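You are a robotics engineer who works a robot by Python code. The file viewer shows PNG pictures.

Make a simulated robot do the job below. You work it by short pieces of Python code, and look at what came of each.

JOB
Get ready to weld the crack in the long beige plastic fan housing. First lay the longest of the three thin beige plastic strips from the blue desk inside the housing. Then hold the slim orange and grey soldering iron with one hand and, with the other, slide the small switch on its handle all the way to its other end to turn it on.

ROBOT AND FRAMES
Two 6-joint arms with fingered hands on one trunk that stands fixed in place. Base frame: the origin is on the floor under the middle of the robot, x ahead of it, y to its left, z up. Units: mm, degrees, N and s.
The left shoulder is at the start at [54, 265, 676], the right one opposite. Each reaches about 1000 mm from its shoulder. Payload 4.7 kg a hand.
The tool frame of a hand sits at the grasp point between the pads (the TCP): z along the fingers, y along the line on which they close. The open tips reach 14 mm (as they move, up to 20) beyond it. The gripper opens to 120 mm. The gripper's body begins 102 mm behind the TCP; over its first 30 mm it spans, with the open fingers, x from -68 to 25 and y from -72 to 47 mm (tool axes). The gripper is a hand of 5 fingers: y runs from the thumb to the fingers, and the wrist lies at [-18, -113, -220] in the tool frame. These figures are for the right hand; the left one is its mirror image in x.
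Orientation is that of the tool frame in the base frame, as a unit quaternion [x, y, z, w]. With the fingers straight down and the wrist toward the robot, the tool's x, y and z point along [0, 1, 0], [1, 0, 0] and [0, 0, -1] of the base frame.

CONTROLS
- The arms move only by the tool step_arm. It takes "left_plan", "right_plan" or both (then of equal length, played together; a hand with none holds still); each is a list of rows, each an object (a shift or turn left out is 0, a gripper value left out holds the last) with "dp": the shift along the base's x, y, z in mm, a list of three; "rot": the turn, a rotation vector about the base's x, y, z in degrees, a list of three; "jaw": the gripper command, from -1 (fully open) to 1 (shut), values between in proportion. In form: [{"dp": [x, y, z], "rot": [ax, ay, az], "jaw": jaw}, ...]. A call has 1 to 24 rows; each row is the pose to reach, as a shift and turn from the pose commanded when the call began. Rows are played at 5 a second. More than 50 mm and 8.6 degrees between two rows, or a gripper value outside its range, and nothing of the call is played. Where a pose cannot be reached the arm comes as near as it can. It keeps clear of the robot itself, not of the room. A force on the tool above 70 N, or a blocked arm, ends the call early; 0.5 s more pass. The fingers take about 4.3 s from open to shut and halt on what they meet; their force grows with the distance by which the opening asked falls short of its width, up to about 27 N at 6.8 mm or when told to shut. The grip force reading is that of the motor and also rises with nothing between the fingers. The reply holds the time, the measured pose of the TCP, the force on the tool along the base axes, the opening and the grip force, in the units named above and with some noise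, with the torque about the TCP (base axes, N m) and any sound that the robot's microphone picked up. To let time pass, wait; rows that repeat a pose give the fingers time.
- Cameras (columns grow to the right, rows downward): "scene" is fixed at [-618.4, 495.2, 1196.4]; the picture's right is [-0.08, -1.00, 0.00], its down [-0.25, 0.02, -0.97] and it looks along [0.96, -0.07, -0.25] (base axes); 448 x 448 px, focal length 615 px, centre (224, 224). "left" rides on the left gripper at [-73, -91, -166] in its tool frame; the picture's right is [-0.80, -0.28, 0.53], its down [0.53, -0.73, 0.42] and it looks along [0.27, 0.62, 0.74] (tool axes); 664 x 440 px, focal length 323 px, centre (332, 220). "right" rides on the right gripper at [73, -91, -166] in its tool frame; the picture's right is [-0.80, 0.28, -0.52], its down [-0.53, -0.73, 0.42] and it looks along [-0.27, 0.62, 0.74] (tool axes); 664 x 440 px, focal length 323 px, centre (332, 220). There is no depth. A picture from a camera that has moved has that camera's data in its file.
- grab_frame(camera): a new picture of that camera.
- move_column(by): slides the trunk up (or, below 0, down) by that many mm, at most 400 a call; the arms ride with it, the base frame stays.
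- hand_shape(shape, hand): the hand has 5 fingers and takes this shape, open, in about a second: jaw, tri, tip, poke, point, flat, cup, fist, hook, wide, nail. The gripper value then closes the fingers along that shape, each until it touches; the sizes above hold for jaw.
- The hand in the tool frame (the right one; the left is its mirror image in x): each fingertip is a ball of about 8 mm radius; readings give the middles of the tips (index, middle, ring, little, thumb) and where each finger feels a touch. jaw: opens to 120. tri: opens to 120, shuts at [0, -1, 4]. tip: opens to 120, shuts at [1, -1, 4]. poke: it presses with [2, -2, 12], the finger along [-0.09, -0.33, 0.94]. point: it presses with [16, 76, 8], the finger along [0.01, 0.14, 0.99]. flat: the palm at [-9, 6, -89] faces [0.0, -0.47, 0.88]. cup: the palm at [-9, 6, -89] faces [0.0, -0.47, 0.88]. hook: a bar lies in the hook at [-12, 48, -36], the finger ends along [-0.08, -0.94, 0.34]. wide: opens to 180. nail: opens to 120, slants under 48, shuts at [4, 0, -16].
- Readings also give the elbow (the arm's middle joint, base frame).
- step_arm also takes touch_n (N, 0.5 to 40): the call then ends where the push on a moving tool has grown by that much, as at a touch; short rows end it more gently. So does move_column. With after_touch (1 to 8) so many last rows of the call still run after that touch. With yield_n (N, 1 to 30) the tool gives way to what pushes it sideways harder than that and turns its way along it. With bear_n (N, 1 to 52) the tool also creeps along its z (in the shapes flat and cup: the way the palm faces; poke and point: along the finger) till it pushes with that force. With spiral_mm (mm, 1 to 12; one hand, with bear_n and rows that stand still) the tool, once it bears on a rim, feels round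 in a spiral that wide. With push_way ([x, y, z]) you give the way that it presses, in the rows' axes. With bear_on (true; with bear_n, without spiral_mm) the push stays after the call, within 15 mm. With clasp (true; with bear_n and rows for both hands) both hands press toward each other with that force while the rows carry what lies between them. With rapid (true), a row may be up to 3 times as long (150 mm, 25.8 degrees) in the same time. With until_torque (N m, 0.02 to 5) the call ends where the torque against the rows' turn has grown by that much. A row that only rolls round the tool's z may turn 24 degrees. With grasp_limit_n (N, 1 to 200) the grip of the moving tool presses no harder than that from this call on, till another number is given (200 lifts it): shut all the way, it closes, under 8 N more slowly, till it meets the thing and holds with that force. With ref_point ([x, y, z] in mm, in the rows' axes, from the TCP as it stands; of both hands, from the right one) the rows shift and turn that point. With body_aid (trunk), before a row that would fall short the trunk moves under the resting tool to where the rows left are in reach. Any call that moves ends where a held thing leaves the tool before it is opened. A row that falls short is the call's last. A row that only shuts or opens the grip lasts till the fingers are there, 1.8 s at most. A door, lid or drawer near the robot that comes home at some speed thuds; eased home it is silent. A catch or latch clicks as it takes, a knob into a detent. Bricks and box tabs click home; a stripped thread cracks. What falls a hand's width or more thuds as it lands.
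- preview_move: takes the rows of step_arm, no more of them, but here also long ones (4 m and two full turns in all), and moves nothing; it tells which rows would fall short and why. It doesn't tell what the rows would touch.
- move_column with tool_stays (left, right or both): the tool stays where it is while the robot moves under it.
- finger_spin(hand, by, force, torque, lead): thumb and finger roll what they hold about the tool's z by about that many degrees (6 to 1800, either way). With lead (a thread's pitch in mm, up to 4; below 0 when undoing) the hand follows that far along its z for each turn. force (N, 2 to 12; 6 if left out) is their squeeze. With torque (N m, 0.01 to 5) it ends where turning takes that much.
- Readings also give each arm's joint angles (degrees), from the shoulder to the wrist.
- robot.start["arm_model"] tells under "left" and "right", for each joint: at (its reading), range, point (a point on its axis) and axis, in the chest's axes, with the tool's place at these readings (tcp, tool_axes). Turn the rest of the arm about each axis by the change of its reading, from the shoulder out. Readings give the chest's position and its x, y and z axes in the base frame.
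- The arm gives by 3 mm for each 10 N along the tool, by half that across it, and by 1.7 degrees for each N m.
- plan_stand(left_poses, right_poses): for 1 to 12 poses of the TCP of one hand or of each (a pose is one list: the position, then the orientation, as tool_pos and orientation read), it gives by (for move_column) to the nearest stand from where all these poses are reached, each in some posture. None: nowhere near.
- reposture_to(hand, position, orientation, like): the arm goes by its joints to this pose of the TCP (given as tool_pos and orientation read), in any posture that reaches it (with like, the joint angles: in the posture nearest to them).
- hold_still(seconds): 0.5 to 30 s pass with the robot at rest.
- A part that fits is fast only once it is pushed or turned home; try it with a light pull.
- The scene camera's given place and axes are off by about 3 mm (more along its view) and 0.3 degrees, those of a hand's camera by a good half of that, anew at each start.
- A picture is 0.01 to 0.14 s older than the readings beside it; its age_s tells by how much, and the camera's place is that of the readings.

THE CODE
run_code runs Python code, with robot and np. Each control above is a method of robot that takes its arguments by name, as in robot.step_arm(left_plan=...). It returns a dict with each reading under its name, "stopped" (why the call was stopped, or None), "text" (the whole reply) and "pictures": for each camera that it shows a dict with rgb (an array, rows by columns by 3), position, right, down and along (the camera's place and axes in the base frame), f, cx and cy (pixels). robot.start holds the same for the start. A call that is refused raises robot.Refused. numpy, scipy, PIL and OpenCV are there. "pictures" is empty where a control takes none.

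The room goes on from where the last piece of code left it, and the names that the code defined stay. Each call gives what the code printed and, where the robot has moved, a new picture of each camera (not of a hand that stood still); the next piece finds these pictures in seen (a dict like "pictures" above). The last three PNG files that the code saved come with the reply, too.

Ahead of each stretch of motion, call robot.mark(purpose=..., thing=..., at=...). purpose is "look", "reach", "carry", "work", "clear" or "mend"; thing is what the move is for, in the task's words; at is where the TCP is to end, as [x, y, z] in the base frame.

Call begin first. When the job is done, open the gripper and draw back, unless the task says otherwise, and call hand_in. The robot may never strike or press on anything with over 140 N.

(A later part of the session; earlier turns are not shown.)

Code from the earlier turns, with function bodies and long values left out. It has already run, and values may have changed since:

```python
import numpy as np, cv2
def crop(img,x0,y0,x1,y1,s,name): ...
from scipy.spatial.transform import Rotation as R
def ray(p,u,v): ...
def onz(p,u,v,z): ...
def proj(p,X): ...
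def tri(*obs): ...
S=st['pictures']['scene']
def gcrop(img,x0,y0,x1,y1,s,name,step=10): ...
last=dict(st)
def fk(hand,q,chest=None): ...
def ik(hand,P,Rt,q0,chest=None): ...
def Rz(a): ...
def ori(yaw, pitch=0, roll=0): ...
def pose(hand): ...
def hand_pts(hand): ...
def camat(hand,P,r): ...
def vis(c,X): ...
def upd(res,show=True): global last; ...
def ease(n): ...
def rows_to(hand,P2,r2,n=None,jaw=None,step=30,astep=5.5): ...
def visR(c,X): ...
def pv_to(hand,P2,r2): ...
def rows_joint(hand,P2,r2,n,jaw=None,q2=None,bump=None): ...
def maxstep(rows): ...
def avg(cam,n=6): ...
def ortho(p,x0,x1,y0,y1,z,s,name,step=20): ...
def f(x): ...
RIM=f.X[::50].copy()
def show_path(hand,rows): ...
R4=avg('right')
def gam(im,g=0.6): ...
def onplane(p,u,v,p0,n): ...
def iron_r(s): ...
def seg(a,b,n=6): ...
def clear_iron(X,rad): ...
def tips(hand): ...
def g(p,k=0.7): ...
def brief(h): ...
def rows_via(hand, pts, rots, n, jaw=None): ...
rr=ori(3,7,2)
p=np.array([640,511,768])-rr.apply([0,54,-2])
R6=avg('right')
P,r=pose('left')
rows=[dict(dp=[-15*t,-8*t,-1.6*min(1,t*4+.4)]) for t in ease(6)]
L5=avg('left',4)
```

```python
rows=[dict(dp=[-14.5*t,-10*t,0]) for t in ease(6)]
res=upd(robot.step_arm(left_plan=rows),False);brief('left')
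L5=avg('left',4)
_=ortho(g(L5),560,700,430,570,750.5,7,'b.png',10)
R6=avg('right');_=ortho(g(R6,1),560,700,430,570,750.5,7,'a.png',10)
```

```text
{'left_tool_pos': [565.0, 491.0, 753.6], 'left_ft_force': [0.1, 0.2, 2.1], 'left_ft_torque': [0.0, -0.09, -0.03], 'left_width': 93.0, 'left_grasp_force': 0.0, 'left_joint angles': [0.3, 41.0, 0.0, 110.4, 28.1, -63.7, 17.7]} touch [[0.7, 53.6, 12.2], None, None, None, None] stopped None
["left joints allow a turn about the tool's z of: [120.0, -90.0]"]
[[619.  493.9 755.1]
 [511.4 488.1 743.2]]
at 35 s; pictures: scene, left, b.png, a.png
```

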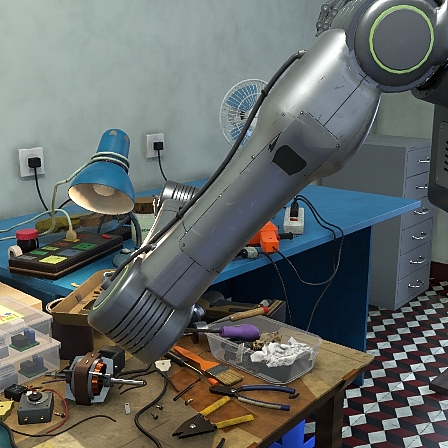

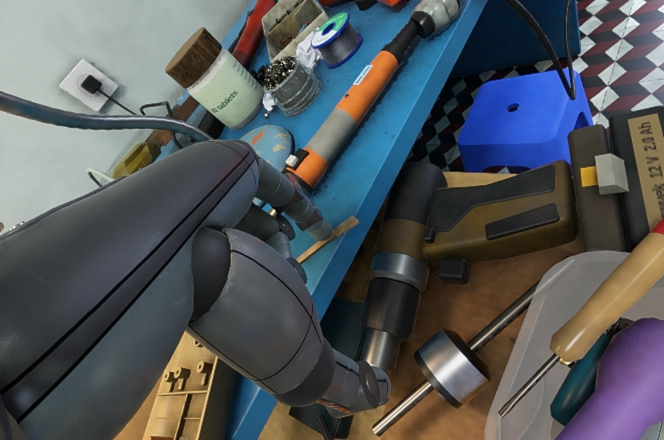

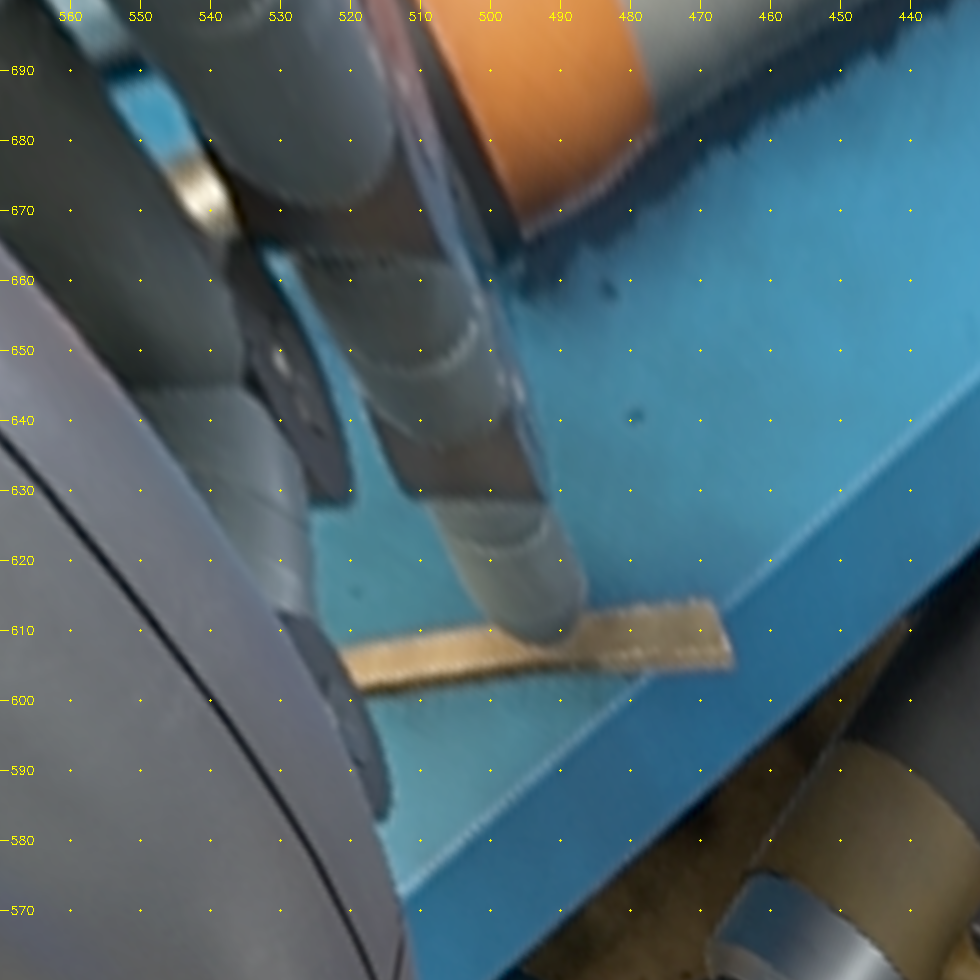

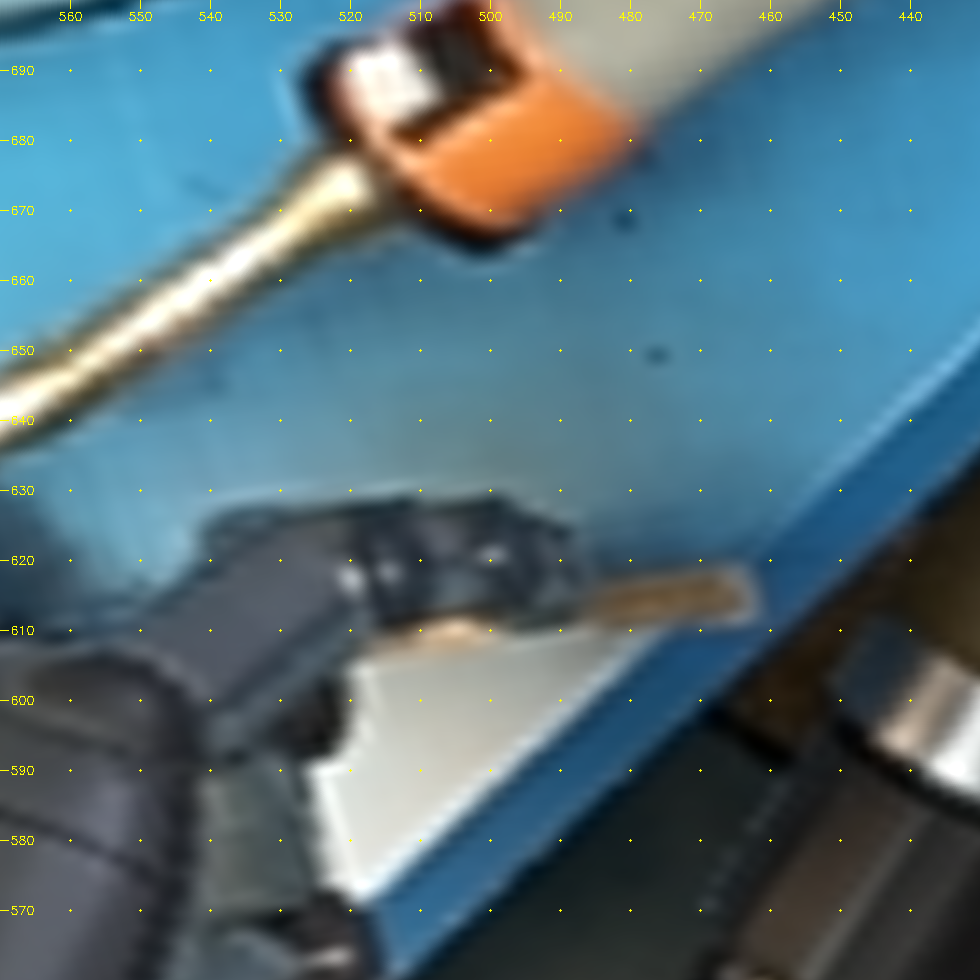

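```python
P,r=pose('left');rr=ori(7);p=np.array([609.3,504.5,750.])
robot.mark(purpose='reach',thing='longest beige plastic strip',at=[609,504,741])
rv=(rr*r.inv()).as_rotvec(degrees=True)
rows=[dict(dp=[2,0,5]),dict(dp=[3,0,9])]
for t in ease(14):
    d=np.array([3,0,9])*(1-t)+(p-P)*t;d[2]=9*(1-t**3)+(p-P)[2]*t**3
    rows.append(dict(dp=d.tolist(),rot=(rv*t).tolist(),jaw=0.70))
res=upd(robot.step_arm(left_plan=rows),False);brief('left');print(last['left_fingertips'],(pose('left')[1]*rr.inv()).as_rotvec(degrees=True))
L6=avg('left',4)
_=ortho(g(L6),560,700,430,570,749.5,7,'b.png',10)
R6=avg('right');_=ortho(g(R6,0.8),560,700,430,570,749.5,7,'a.png',10)
```

```text
{'left_tool_pos': [608.8, 502.8, 749.7], 'left_ft_force': [1.1, -0.2, -0.1], 'left_ft_torque': [0.04, 0.0, 0.02], 'left_width': 17.7, 'left_grasp_force': 0.1, 'left_joint angles': [9.6, 40.0, 0.0, 100.0, 31.2, -70.6, 16.2]} touch None stopped None
["left joints allow a turn about the tool's z of: [120.0, -90.0]"]
[[626.3 502.  765.6]
 [591.3 497.9 765.6]]
[[-2.8, 17.4, -15.8], [9.7, -4.1, -55.7], [30.3, -7.5, -65.7], [43.1, -9.7, -72.8], [-2.9, -17.9, -16.0]] [ 0.1 -0.2 -0.5]
at 39 s; pictures: scene, left, b.png, a.png
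```

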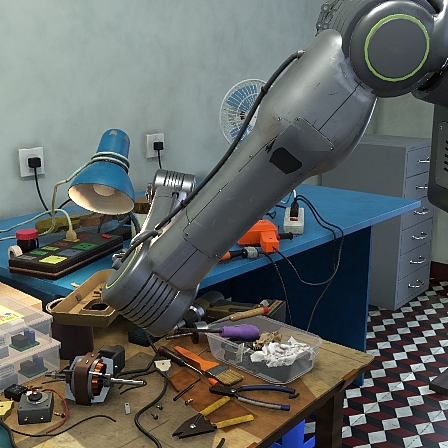

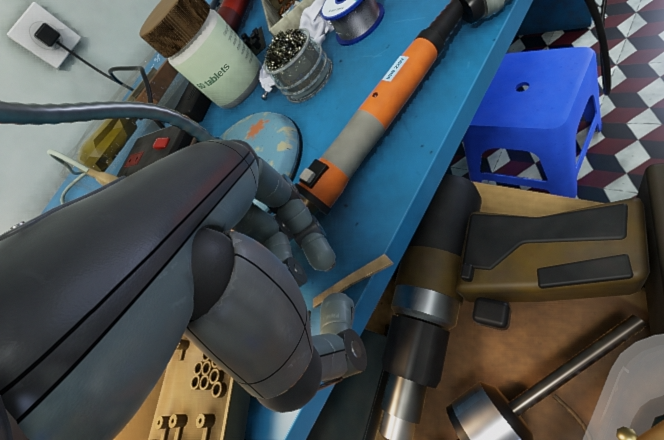

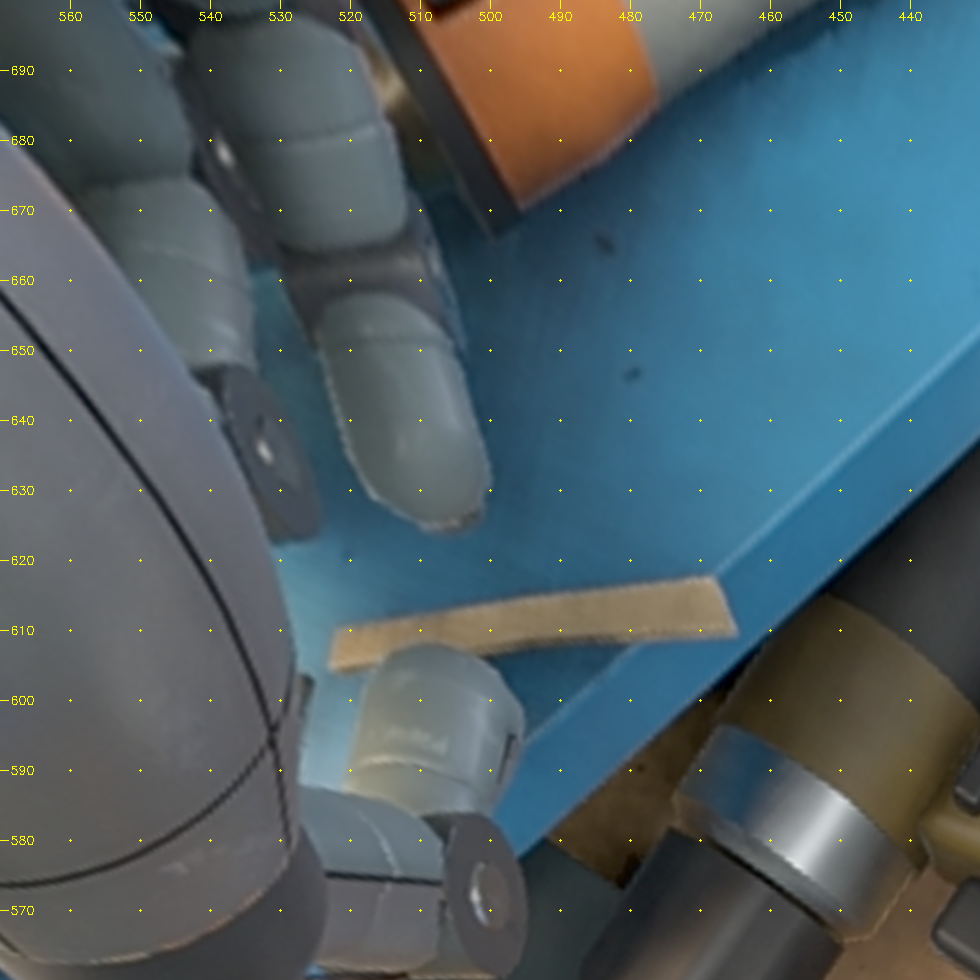

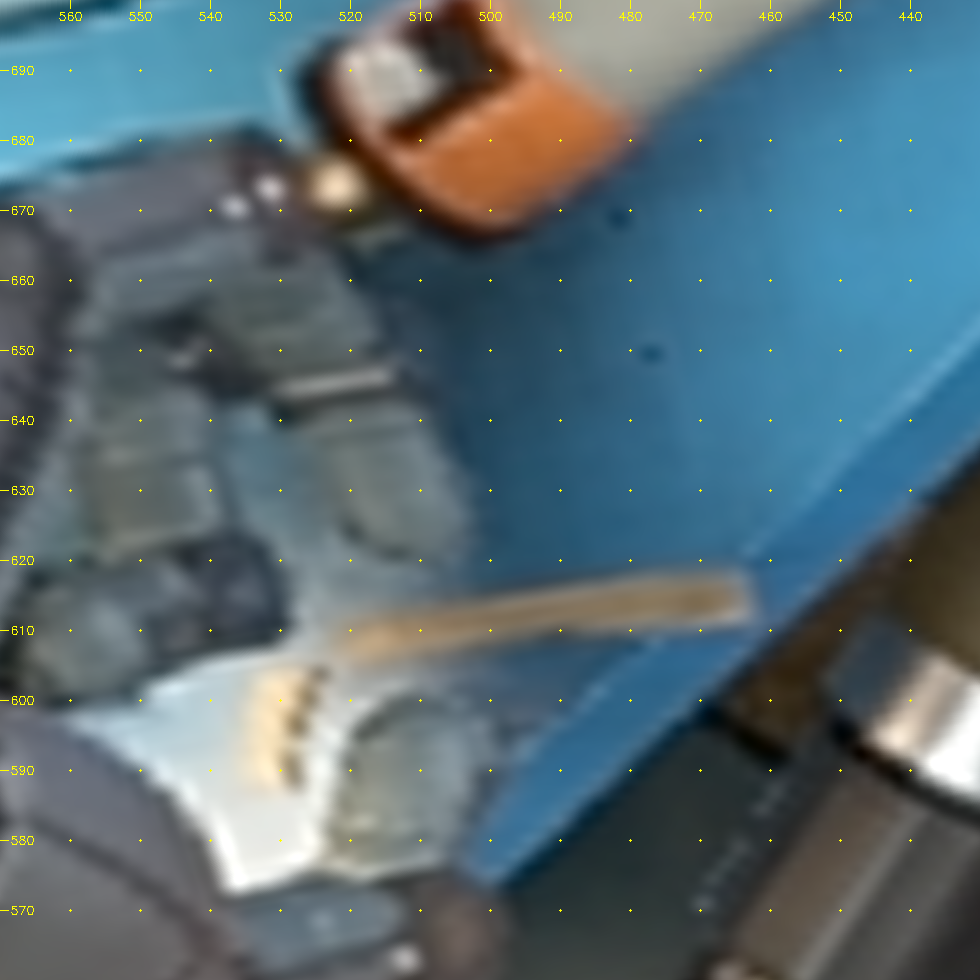

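```python
rows=[dict(dp=[1.8,1.5,-3],rot=[0,0,0.7])]+[dict(dp=[1.8,2,-z],rot=[0,0,1]) for z in (6,8,9.2,10.4,11.6,12.8,14)]
res=upd(robot.step_arm(left_plan=rows,touch_n=3.0),False);brief('left')
L6=avg('left',3)
gcrop(gam(L6['rgb']),270,200,410,360,6,'a.png')
```

```text
{'left_tool_pos': [610.6, 505.5, 737.7], 'left_ft_force': [0.4, 1.1, 2.4], 'left_ft_torque': [-0.01, -0.04, 0.04], 'left_width': 18.7, 'left_grasp_force': 0.1, 'left_joint angles': [9.5, 39.0, 0.0, 98.5, 29.9, -69.5, 16.4]} touch [[-8.3, 11.8, -6.7], None, None, None, None] stopped stopped in row 8 (left hand): the force on the tool changed by as much as was asked; the commanded pose now lies on the row's line, as far along as the tool got
["left joints allow a turn about the tool's z of: [130.0, -90.0]", "stopped in row 8 (left hand): the force on the tool changed by as much as was asked; the commanded pose now lies on the row's line, as far along as the tool got"]
[[628.2 505.  753.6]
 [591.7 500.1 753.3]]
at 41 s; pictures: scene, left, a.png
```

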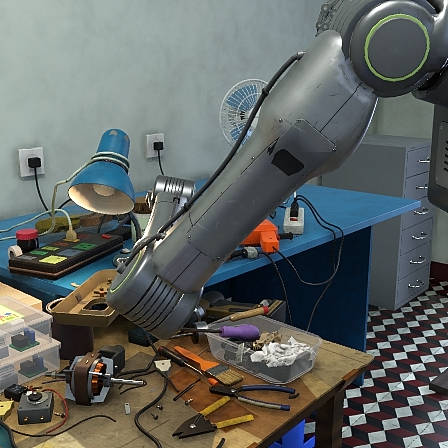

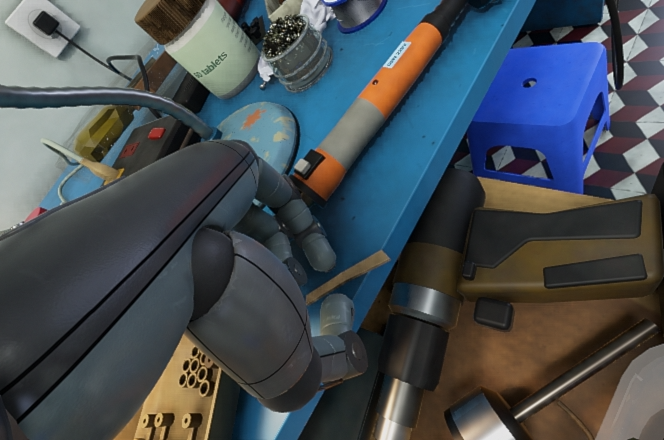

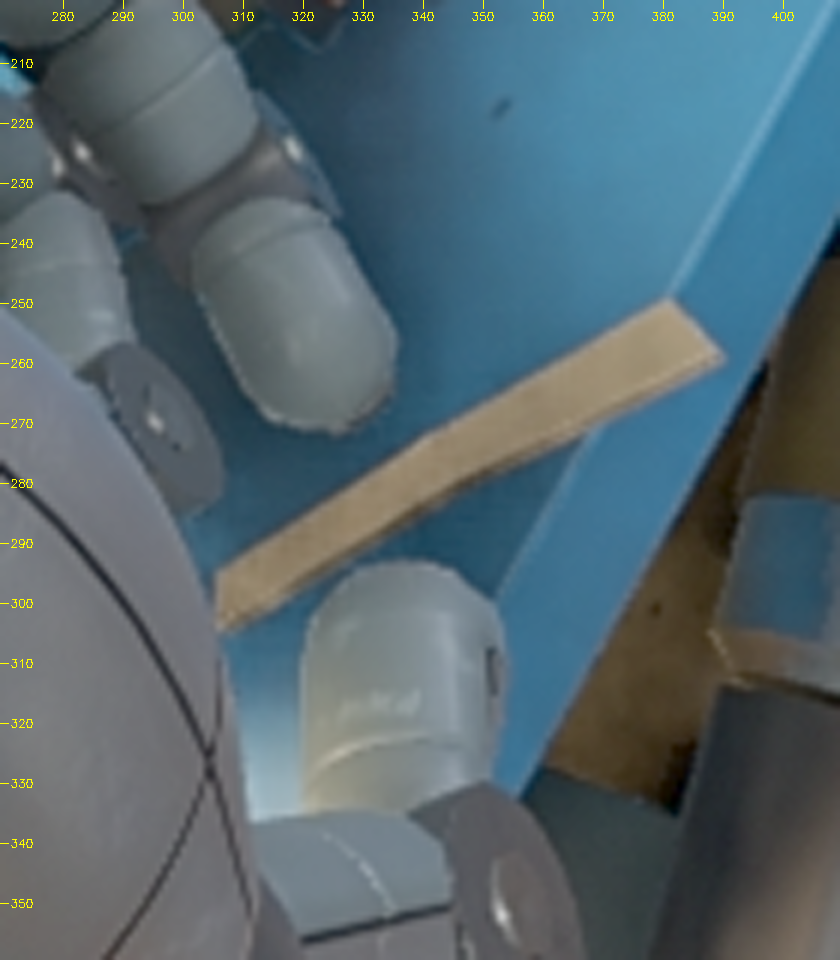

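```python
res=upd(robot.step_arm(left_plan=[dict(jaw=1)]*3,grasp_limit_n=5,bear_n=3),False);brief('left');print(last['left_fingertips'])
L6=avg('left',3)
gcrop(gam(L6['rgb']),270,200,410,360,6,'a.png')
```

```text
{'left_tool_pos': [610.5, 505.3, 737.8], 'left_ft_force': [0.7, 0.1, 3.8], 'left_ft_torque': [-0.04, -0.05, 0.03], 'left_width': 1.2, 'left_grasp_force': 5.0, 'left_joint angles': [9.5, 39.0, 0.0, 98.5, 30.0, -69.5, 16.3]} touch [[-3.1, 2.5, -7.6], None, None, None, [1.1, -4.9, -8.1]] stopped None
["left joints allow a turn about the tool's z of: [130.0, -90.0]"]
[[619.2 502.9 752.6]
 [598.4 500.  754. ]]
[[-3.5, 8.4, -14.8], [10.5, -3.4, -65.7], [29.3, -7.8, -73.1], [43.5, -7.9, -80.9], [-3.7, -12.6, -16.3]]
at 43 s; pictures: scene, left, a.png
```

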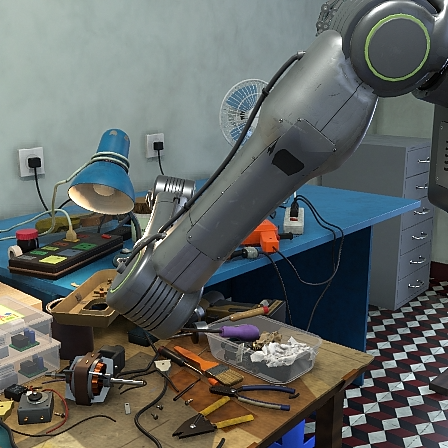

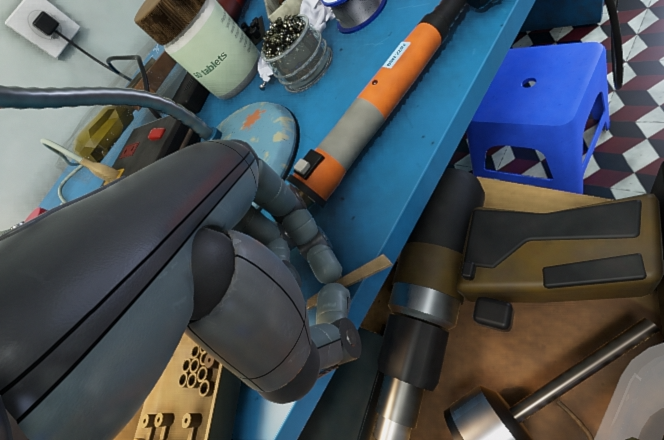

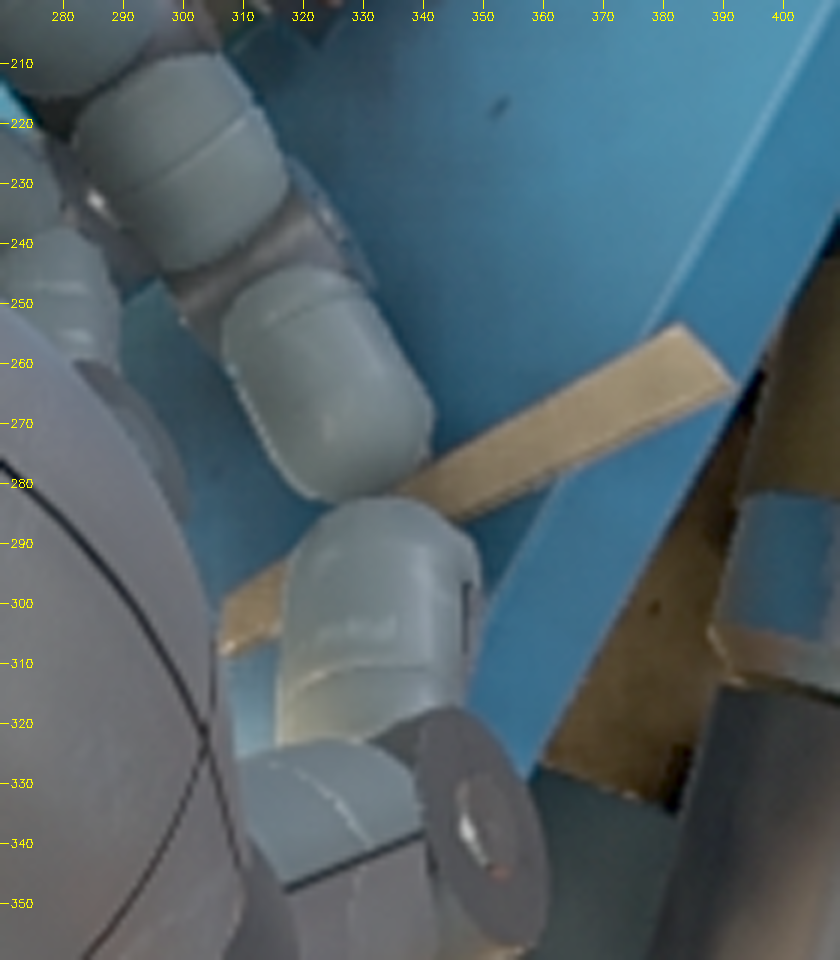

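```python
robot.mark(purpose='carry',thing='longest beige plastic strip',at=[434,668,755])
res=upd(robot.step_arm(left_plan=[dict(dp=[0,0,z]) for z in (4,10,18,26)]),False);brief('left');print(last['left_fingertips'])
L7=avg('left',3)
gcrop(gam(L7['rgb']),270,200,410,360,6,'a.png')
R6=avg('right');gcrop(gam(R6['rgb'],0.7),100,190,210,280,10,'b.png')
_=ortho(g(R4,1),360,560,580,760,748,5,'c.png',10)
```

```text
{'left_tool_pos': [612.5, 506.7, 761.6], 'left_ft_force': [0.3, -0.5, 0.3], 'left_ft_torque': [-0.04, -0.02, -0.01], 'left_width': 0.4, 'left_grasp_force': 4.8, 'left_joint angles': [10.3, 40.9, 0.0, 100.9, 31.3, -72.2, 18.1]} touch [[0.7, 1.8, -8.3], None, None, None, [1.5, -4.7, -7.4]] stopped None
["left joints allow a turn about the tool's z of: [120.0, -80.0]"]
[[620.6 503.3 775.2]
 [600.6 502.5 777.8]]
[[-4.4, 7.6, -13.6], [9.8, -3.6, -67.1], [30.0, -5.8, -76.0], [43.9, -6.8, -83.4], [-2.6, -12.3, -16.2]]
at 45 s; pictures: scene, left, a.png, b.png, c.png
```

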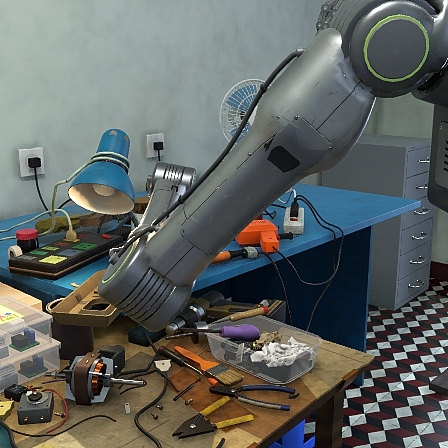

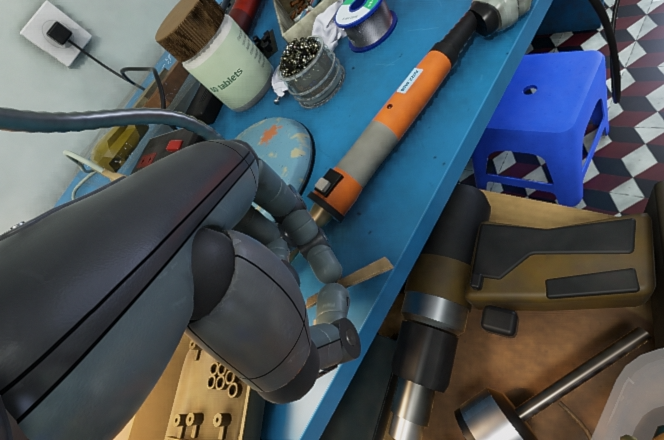

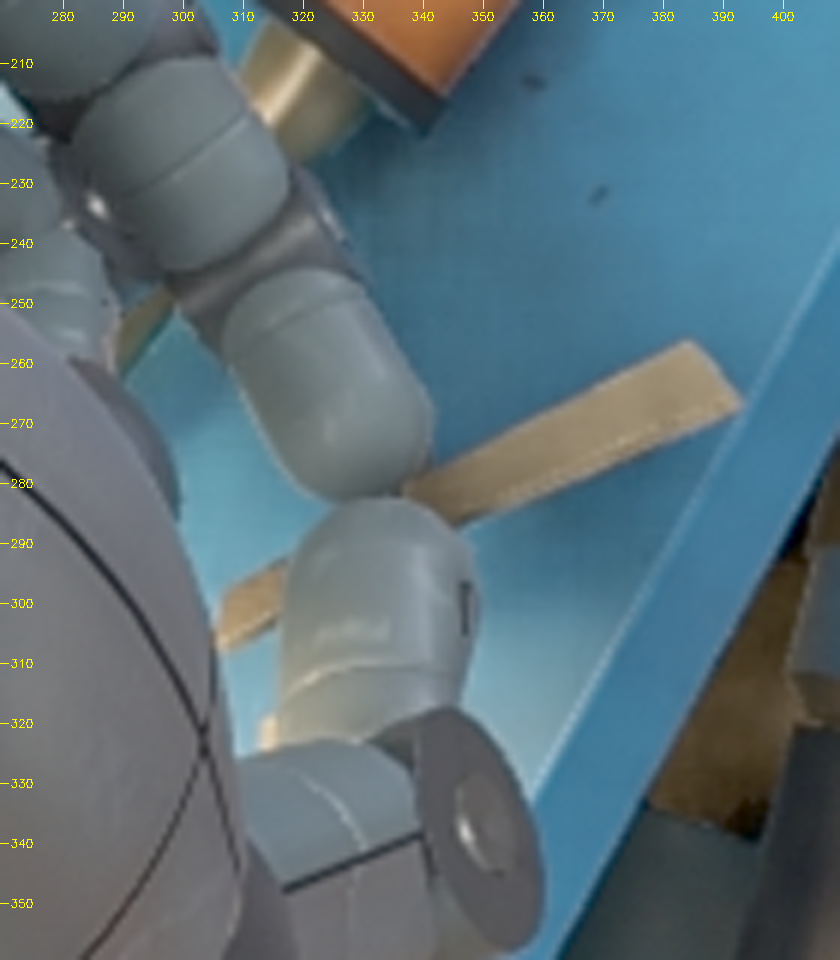

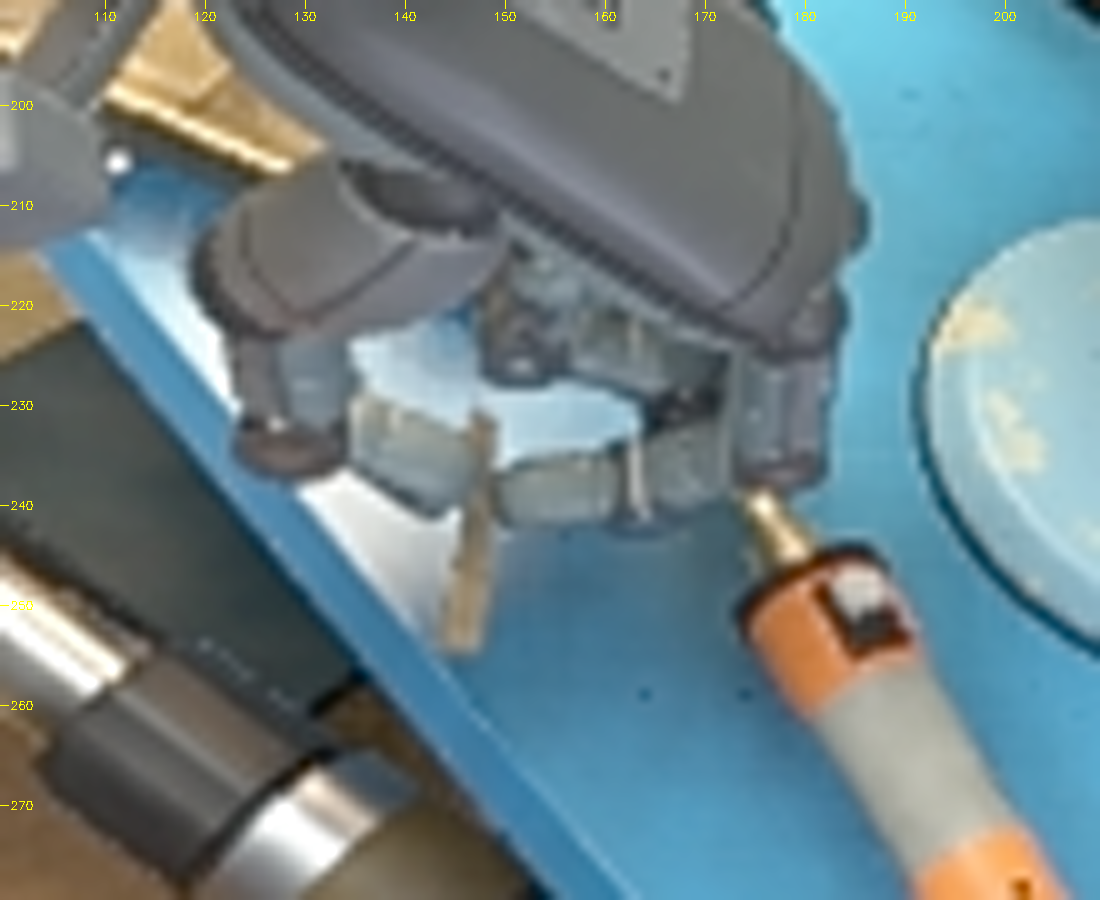

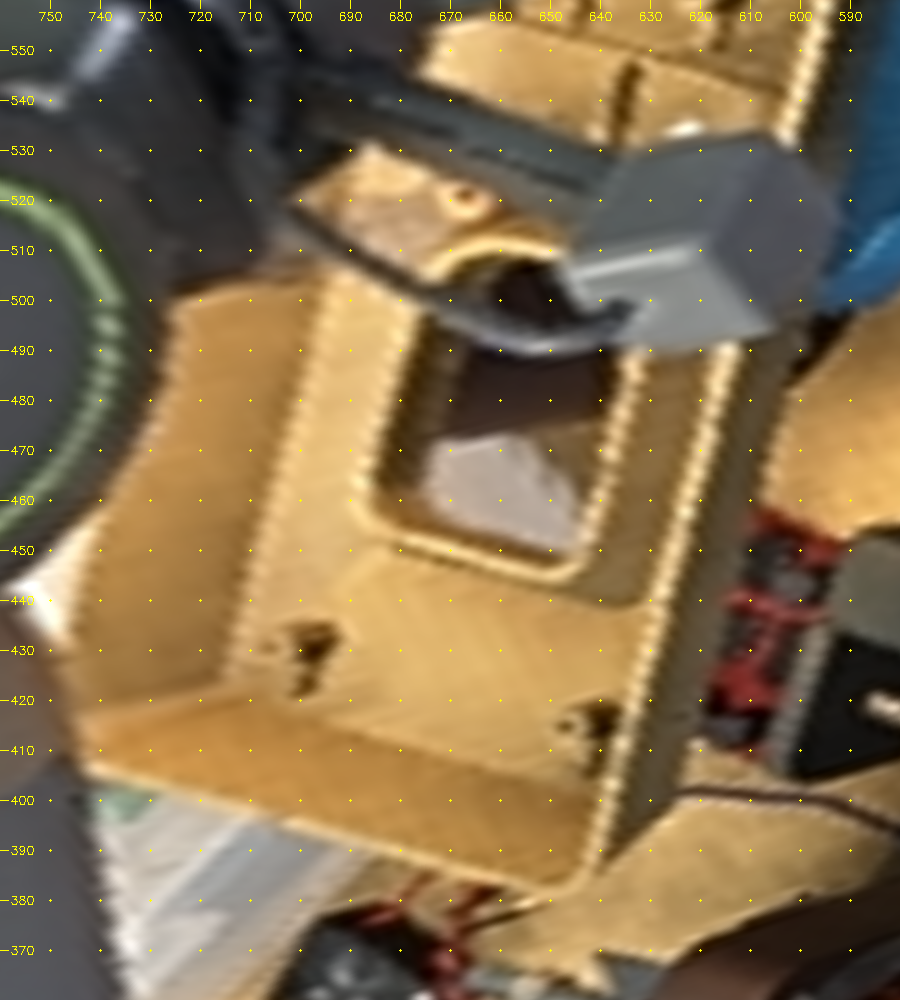

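```python
rr=ori(-16,-10,10);p=np.array([432,668,782.])
rows=rows_via('left',[[575,500,785],[425,500,790],p],rr,16)
print(maxstep(rows))
P,r=pose('left')
HULL=[([18,-113,-220],52),([18,-80,-176],38),([0,-40,-145],22),([45,-40,-145],22),([-5,0,-115],20),([50,0,-115],20),([-10,32,-85],18),([52,32,-85],18)]
print([round(min(np.linalg.norm(RIM-(P+x['dp']+(R.from_rotvec(x['rot'],degrees=True)*r).apply(c)),axis=1).min()-rad for c,rad in HULL)) for x in rows])
print(ik('left',p,rr,last['left_joint angles']))
pv=robot.preview_move(left_plan=rows)['text'];print(pv)
if pv.startswith('every row'):
    res=upd(robot.step_arm(left_plan=rows),False);brief('left')
    L8=avg('left',4);R8=avg('right')
    gcrop(gam(L8['rgb'],.8),240,160,480,400,4,'a.png')
    _=ortho(g(L8),360,520,590,750,750,6,'b.png',10)
    gcrop(R8['rgb'],10,110,130,210,9,'c.png')
```

```text
(np.float64(23.1), np.float64(2.1))
[20, 20, 22, 24, 24, 28, 32, 38, 46, 54, 61, 69, 76, 81, 86, 89]
(array([-15. ,  72.3,   0. , 102.1,  64.1, -51.3,  -8.5]), 1.843739845029014e-13)
every row is in reach
left fingertips at the last pose, as now bent (base frame): [[438.0, 658.0, 795.0], [438.0, 663.0, 851.0], [441.0, 680.0, 864.0], [445.0, 692.0, 873.0], [420.0, 665.0, 801.0]]
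{'left_tool_pos': [429.2, 665.9, 783.4], 'left_ft_force': [-0.3, 0.1, -0.1], 'left_ft_torque': [0.03, 0.02, -0.02], 'left_width': 1.2, 'left_grasp_force': 5.1, 'left_joint angles': [-15.9, 73.0, 0.0, 103.4, 63.3, -50.6, -7.1]} touch [[1.0, 1.1, -7.9], None, None, None, [1.8, -5.6, -8.0]] stopped None
["left joints allow a turn about the tool's z of: [90.0, -100.0]"]
[[436.3 655.8 795.4]
 [418.6 662.9 800.7]]
at 49 s; pictures: scene, left, a.png, b.png, c.png
```

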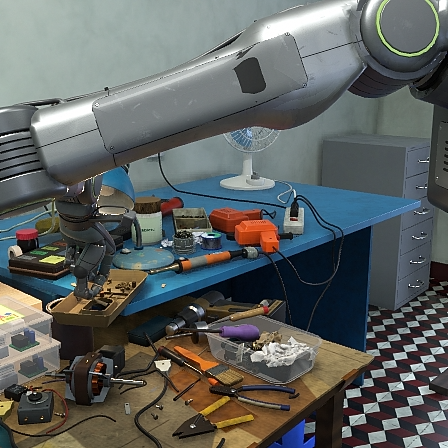

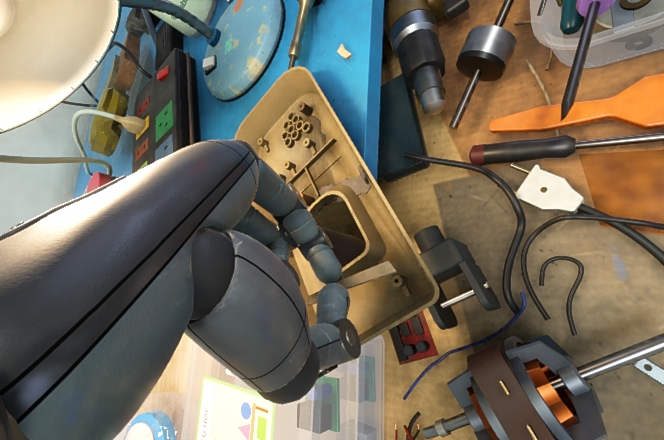

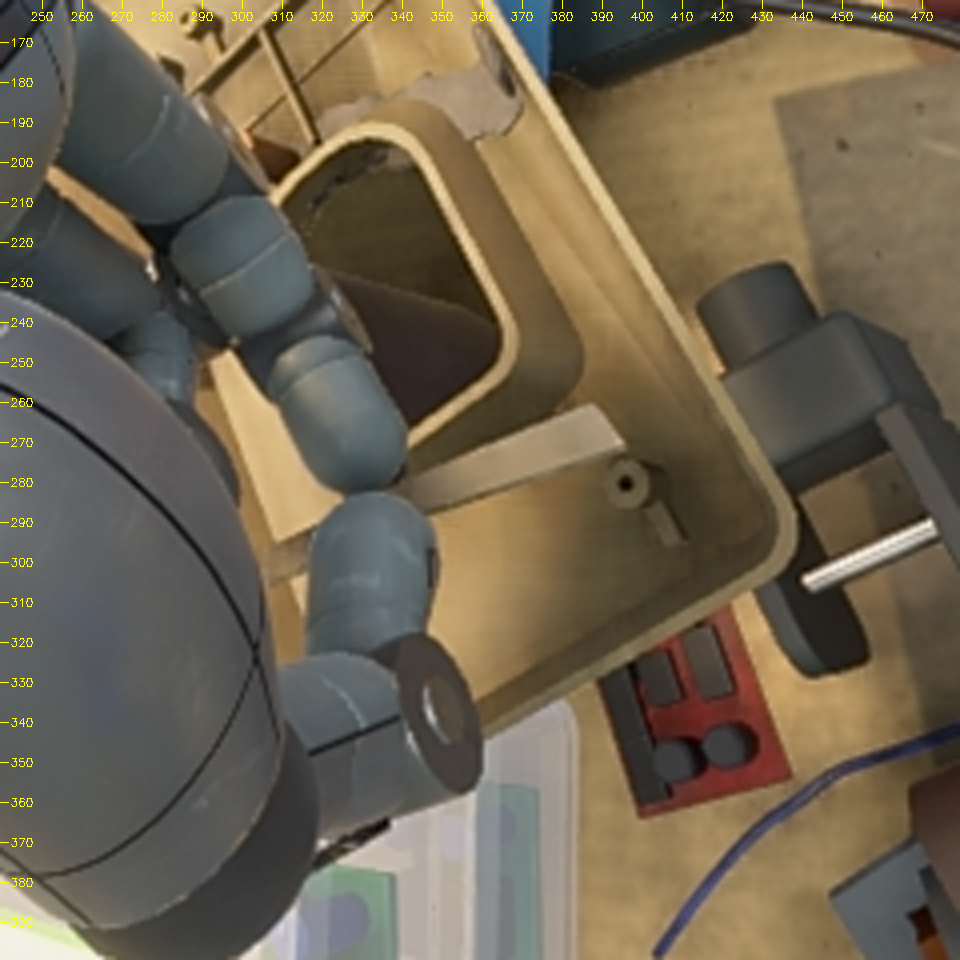

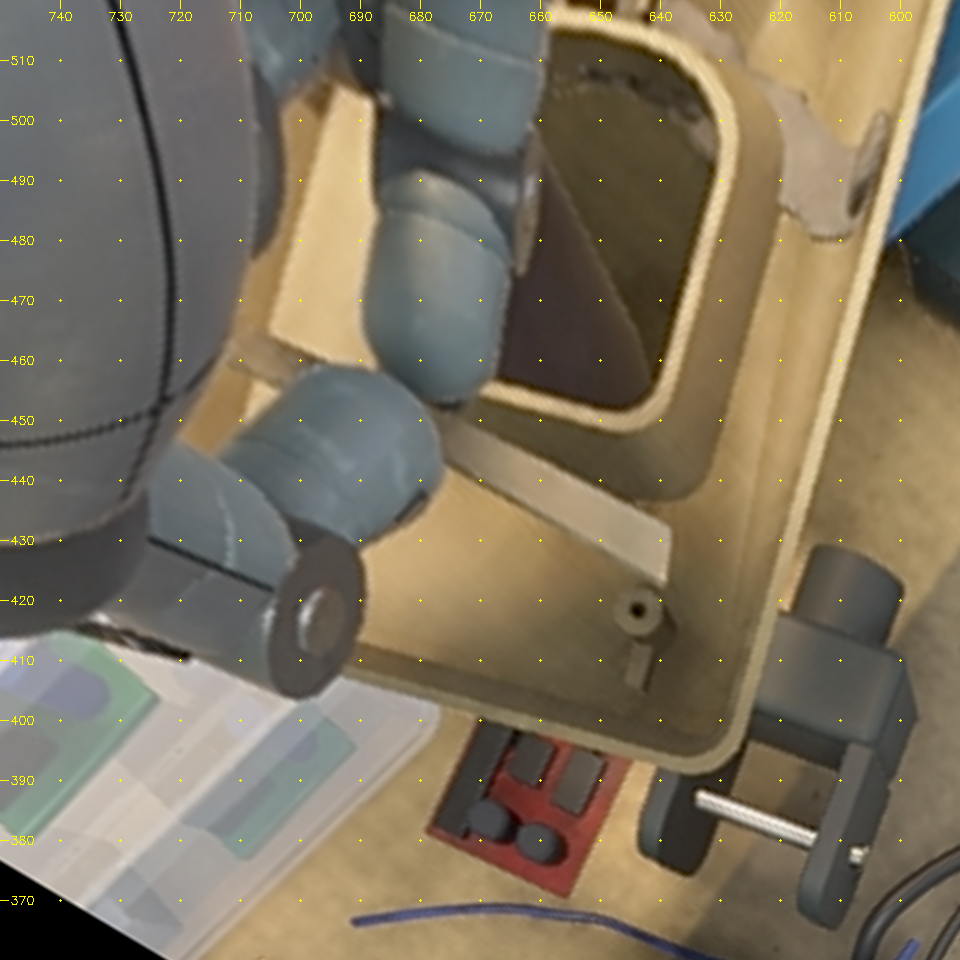

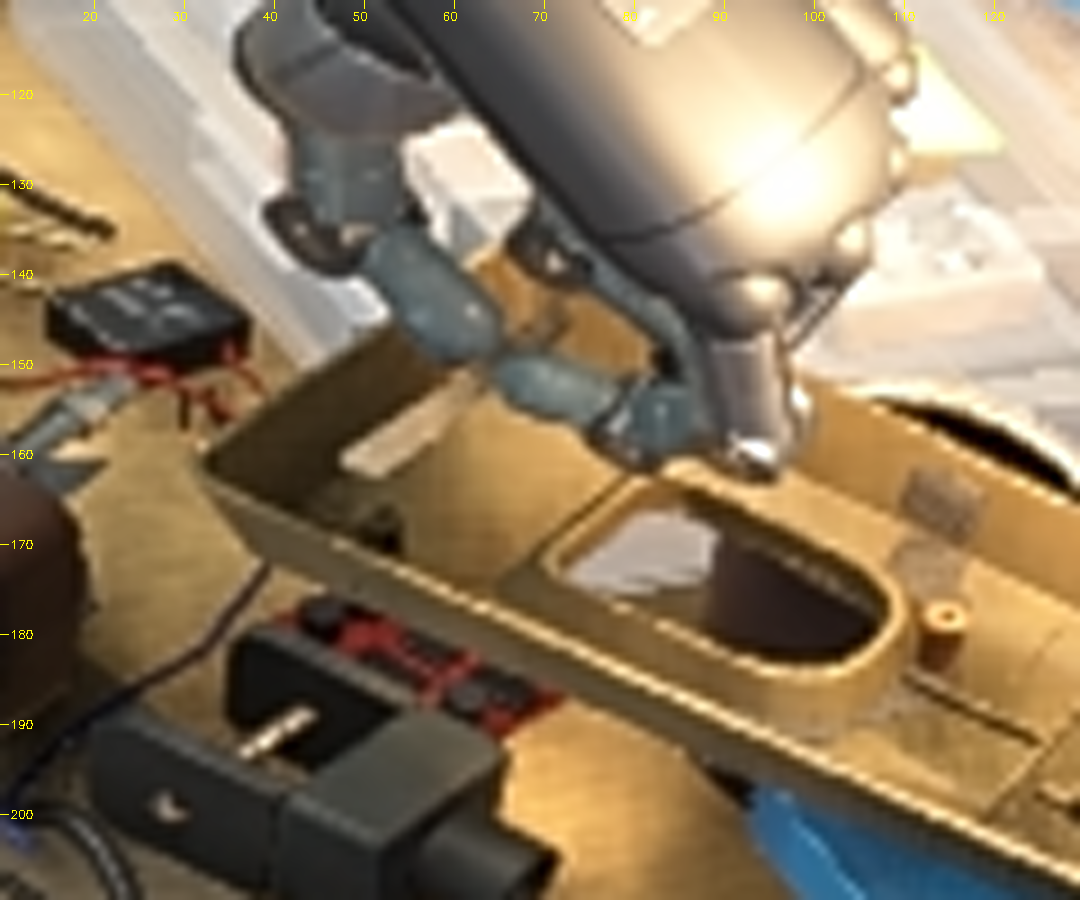

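```python
S8=avg('scene');gcrop(gam(S8['rgb'],.8),40,260,150,335,10,'a.png')
for nm,a,b in [('r end',(391.5,266),(50,161)),('l end',(307,301),(70.5,144)),('collar top',(366,252),(70,173.5)),('collar base',(383,255),(66,176)),('boss',(396,280.5),(52,167)),('rim',(435,297),(32,161)),('idx',(326.5,267),(68.5,152)),('th',(331,298),(60.5,145))]:
    print(nm,tri((L8,*a),(R8,*b)))
print('rim',tri((L8,435,297),(S,108.5,315.5)),'collar',tri((L8,366,252),(S,104,309.5)))
print(proj(S8,tips('left')[0]),proj(S8,tips('left')[4]))
```

```text
r end (array([414.1, 630.2, 780.2]), [0.2, 0.2])
l end (array([432.4, 677.3, 797.6]), [1.2, 1.2])
collar top (array([447. , 643.9, 749.8]), [2.4, 2.4])
collar base (array([440.9, 640.1, 741.2]), [0.7, 0.7])
boss (array([416.3, 642.1, 753.6]), [0.7, 0.7])
rim (array([388.3, 627.9, 768.6]), [0.0, 0.0])
idx (array([435.9, 653.1, 797.8]), [1.5, 1.5])
th (array([420. , 662. , 800.3]), [0.8, 0.8])
rim (array([386.5, 623.2, 774.9]), [3.0, 3.0]) collar (array([440.6, 637.7, 764.4]), [3.2, 3.2])
[ 90.9 294.2] [ 85.4 295.1]
at 49 s; pictures: a.png
```

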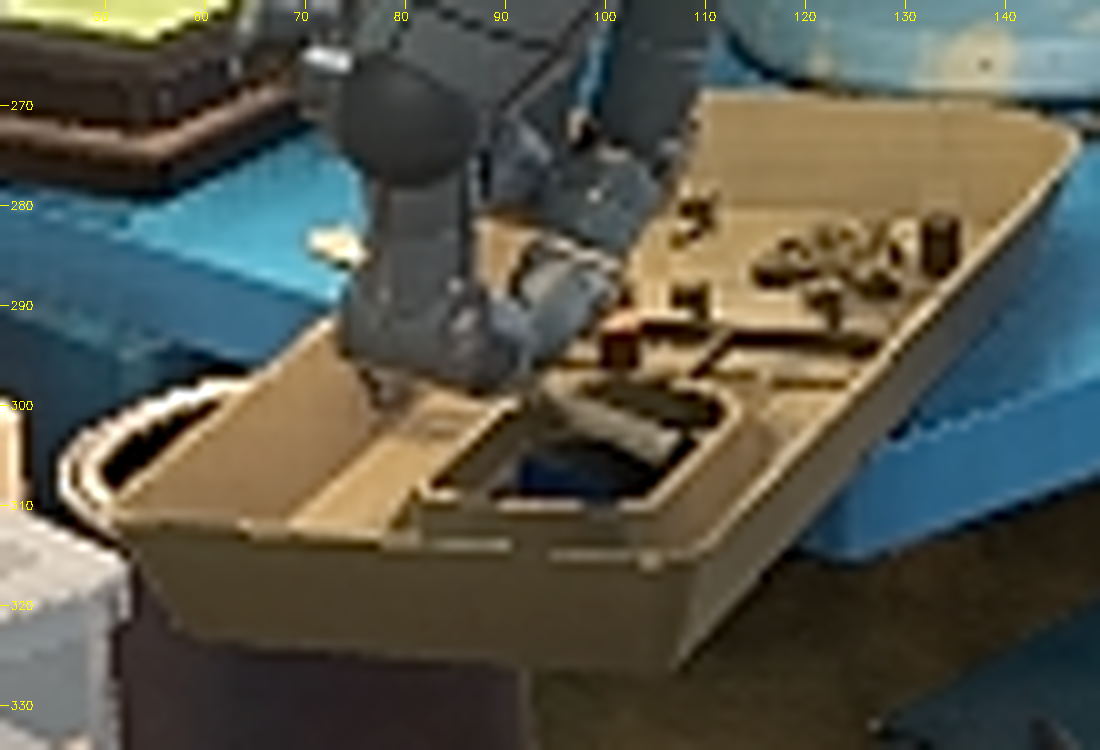

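```python
P,r=pose('left')
rows=rows_via('left',[P+[9.5,11,-4],P+[9.5,11,-25]],Rz(5)*r,8)
res=upd(robot.step_arm(left_plan=rows,touch_n=1.5),False);brief('left')
L9=avg('left',4);R9=avg('right');S9=avg('scene')
gcrop(gam(L9['rgb'],.7),240,160,480,400,4,'a.png')
gcrop(gam(S9['rgb'],.8),40,260,150,335,10,'b.png')
gcrop(R9['rgb'],10,110,130,210,9,'c.png')
```

```text
{'left_tool_pos': [439.0, 677.9, 757.4], 'left_ft_force': [0.4, -0.6, -0.1], 'left_ft_torque': [-0.03, 0.02, 0.01], 'left_width': 1.8, 'left_grasp_force': 5.1, 'left_joint angles': [-12.9, 68.2, 0.0, 99.3, 59.1, -53.0, -5.3]} touch [[-0.6, 1.3, -9.8], None, None, None, [1.0, -5.4, -6.3]] stopped None
["left joints allow a turn about the tool's z of: [90.0, -100.0]"]
[[447.7 668.6 770.9]
 [428.6 673.3 774.4]]
at 51 s; pictures: scene, left, a.png, b.png, c.png
```

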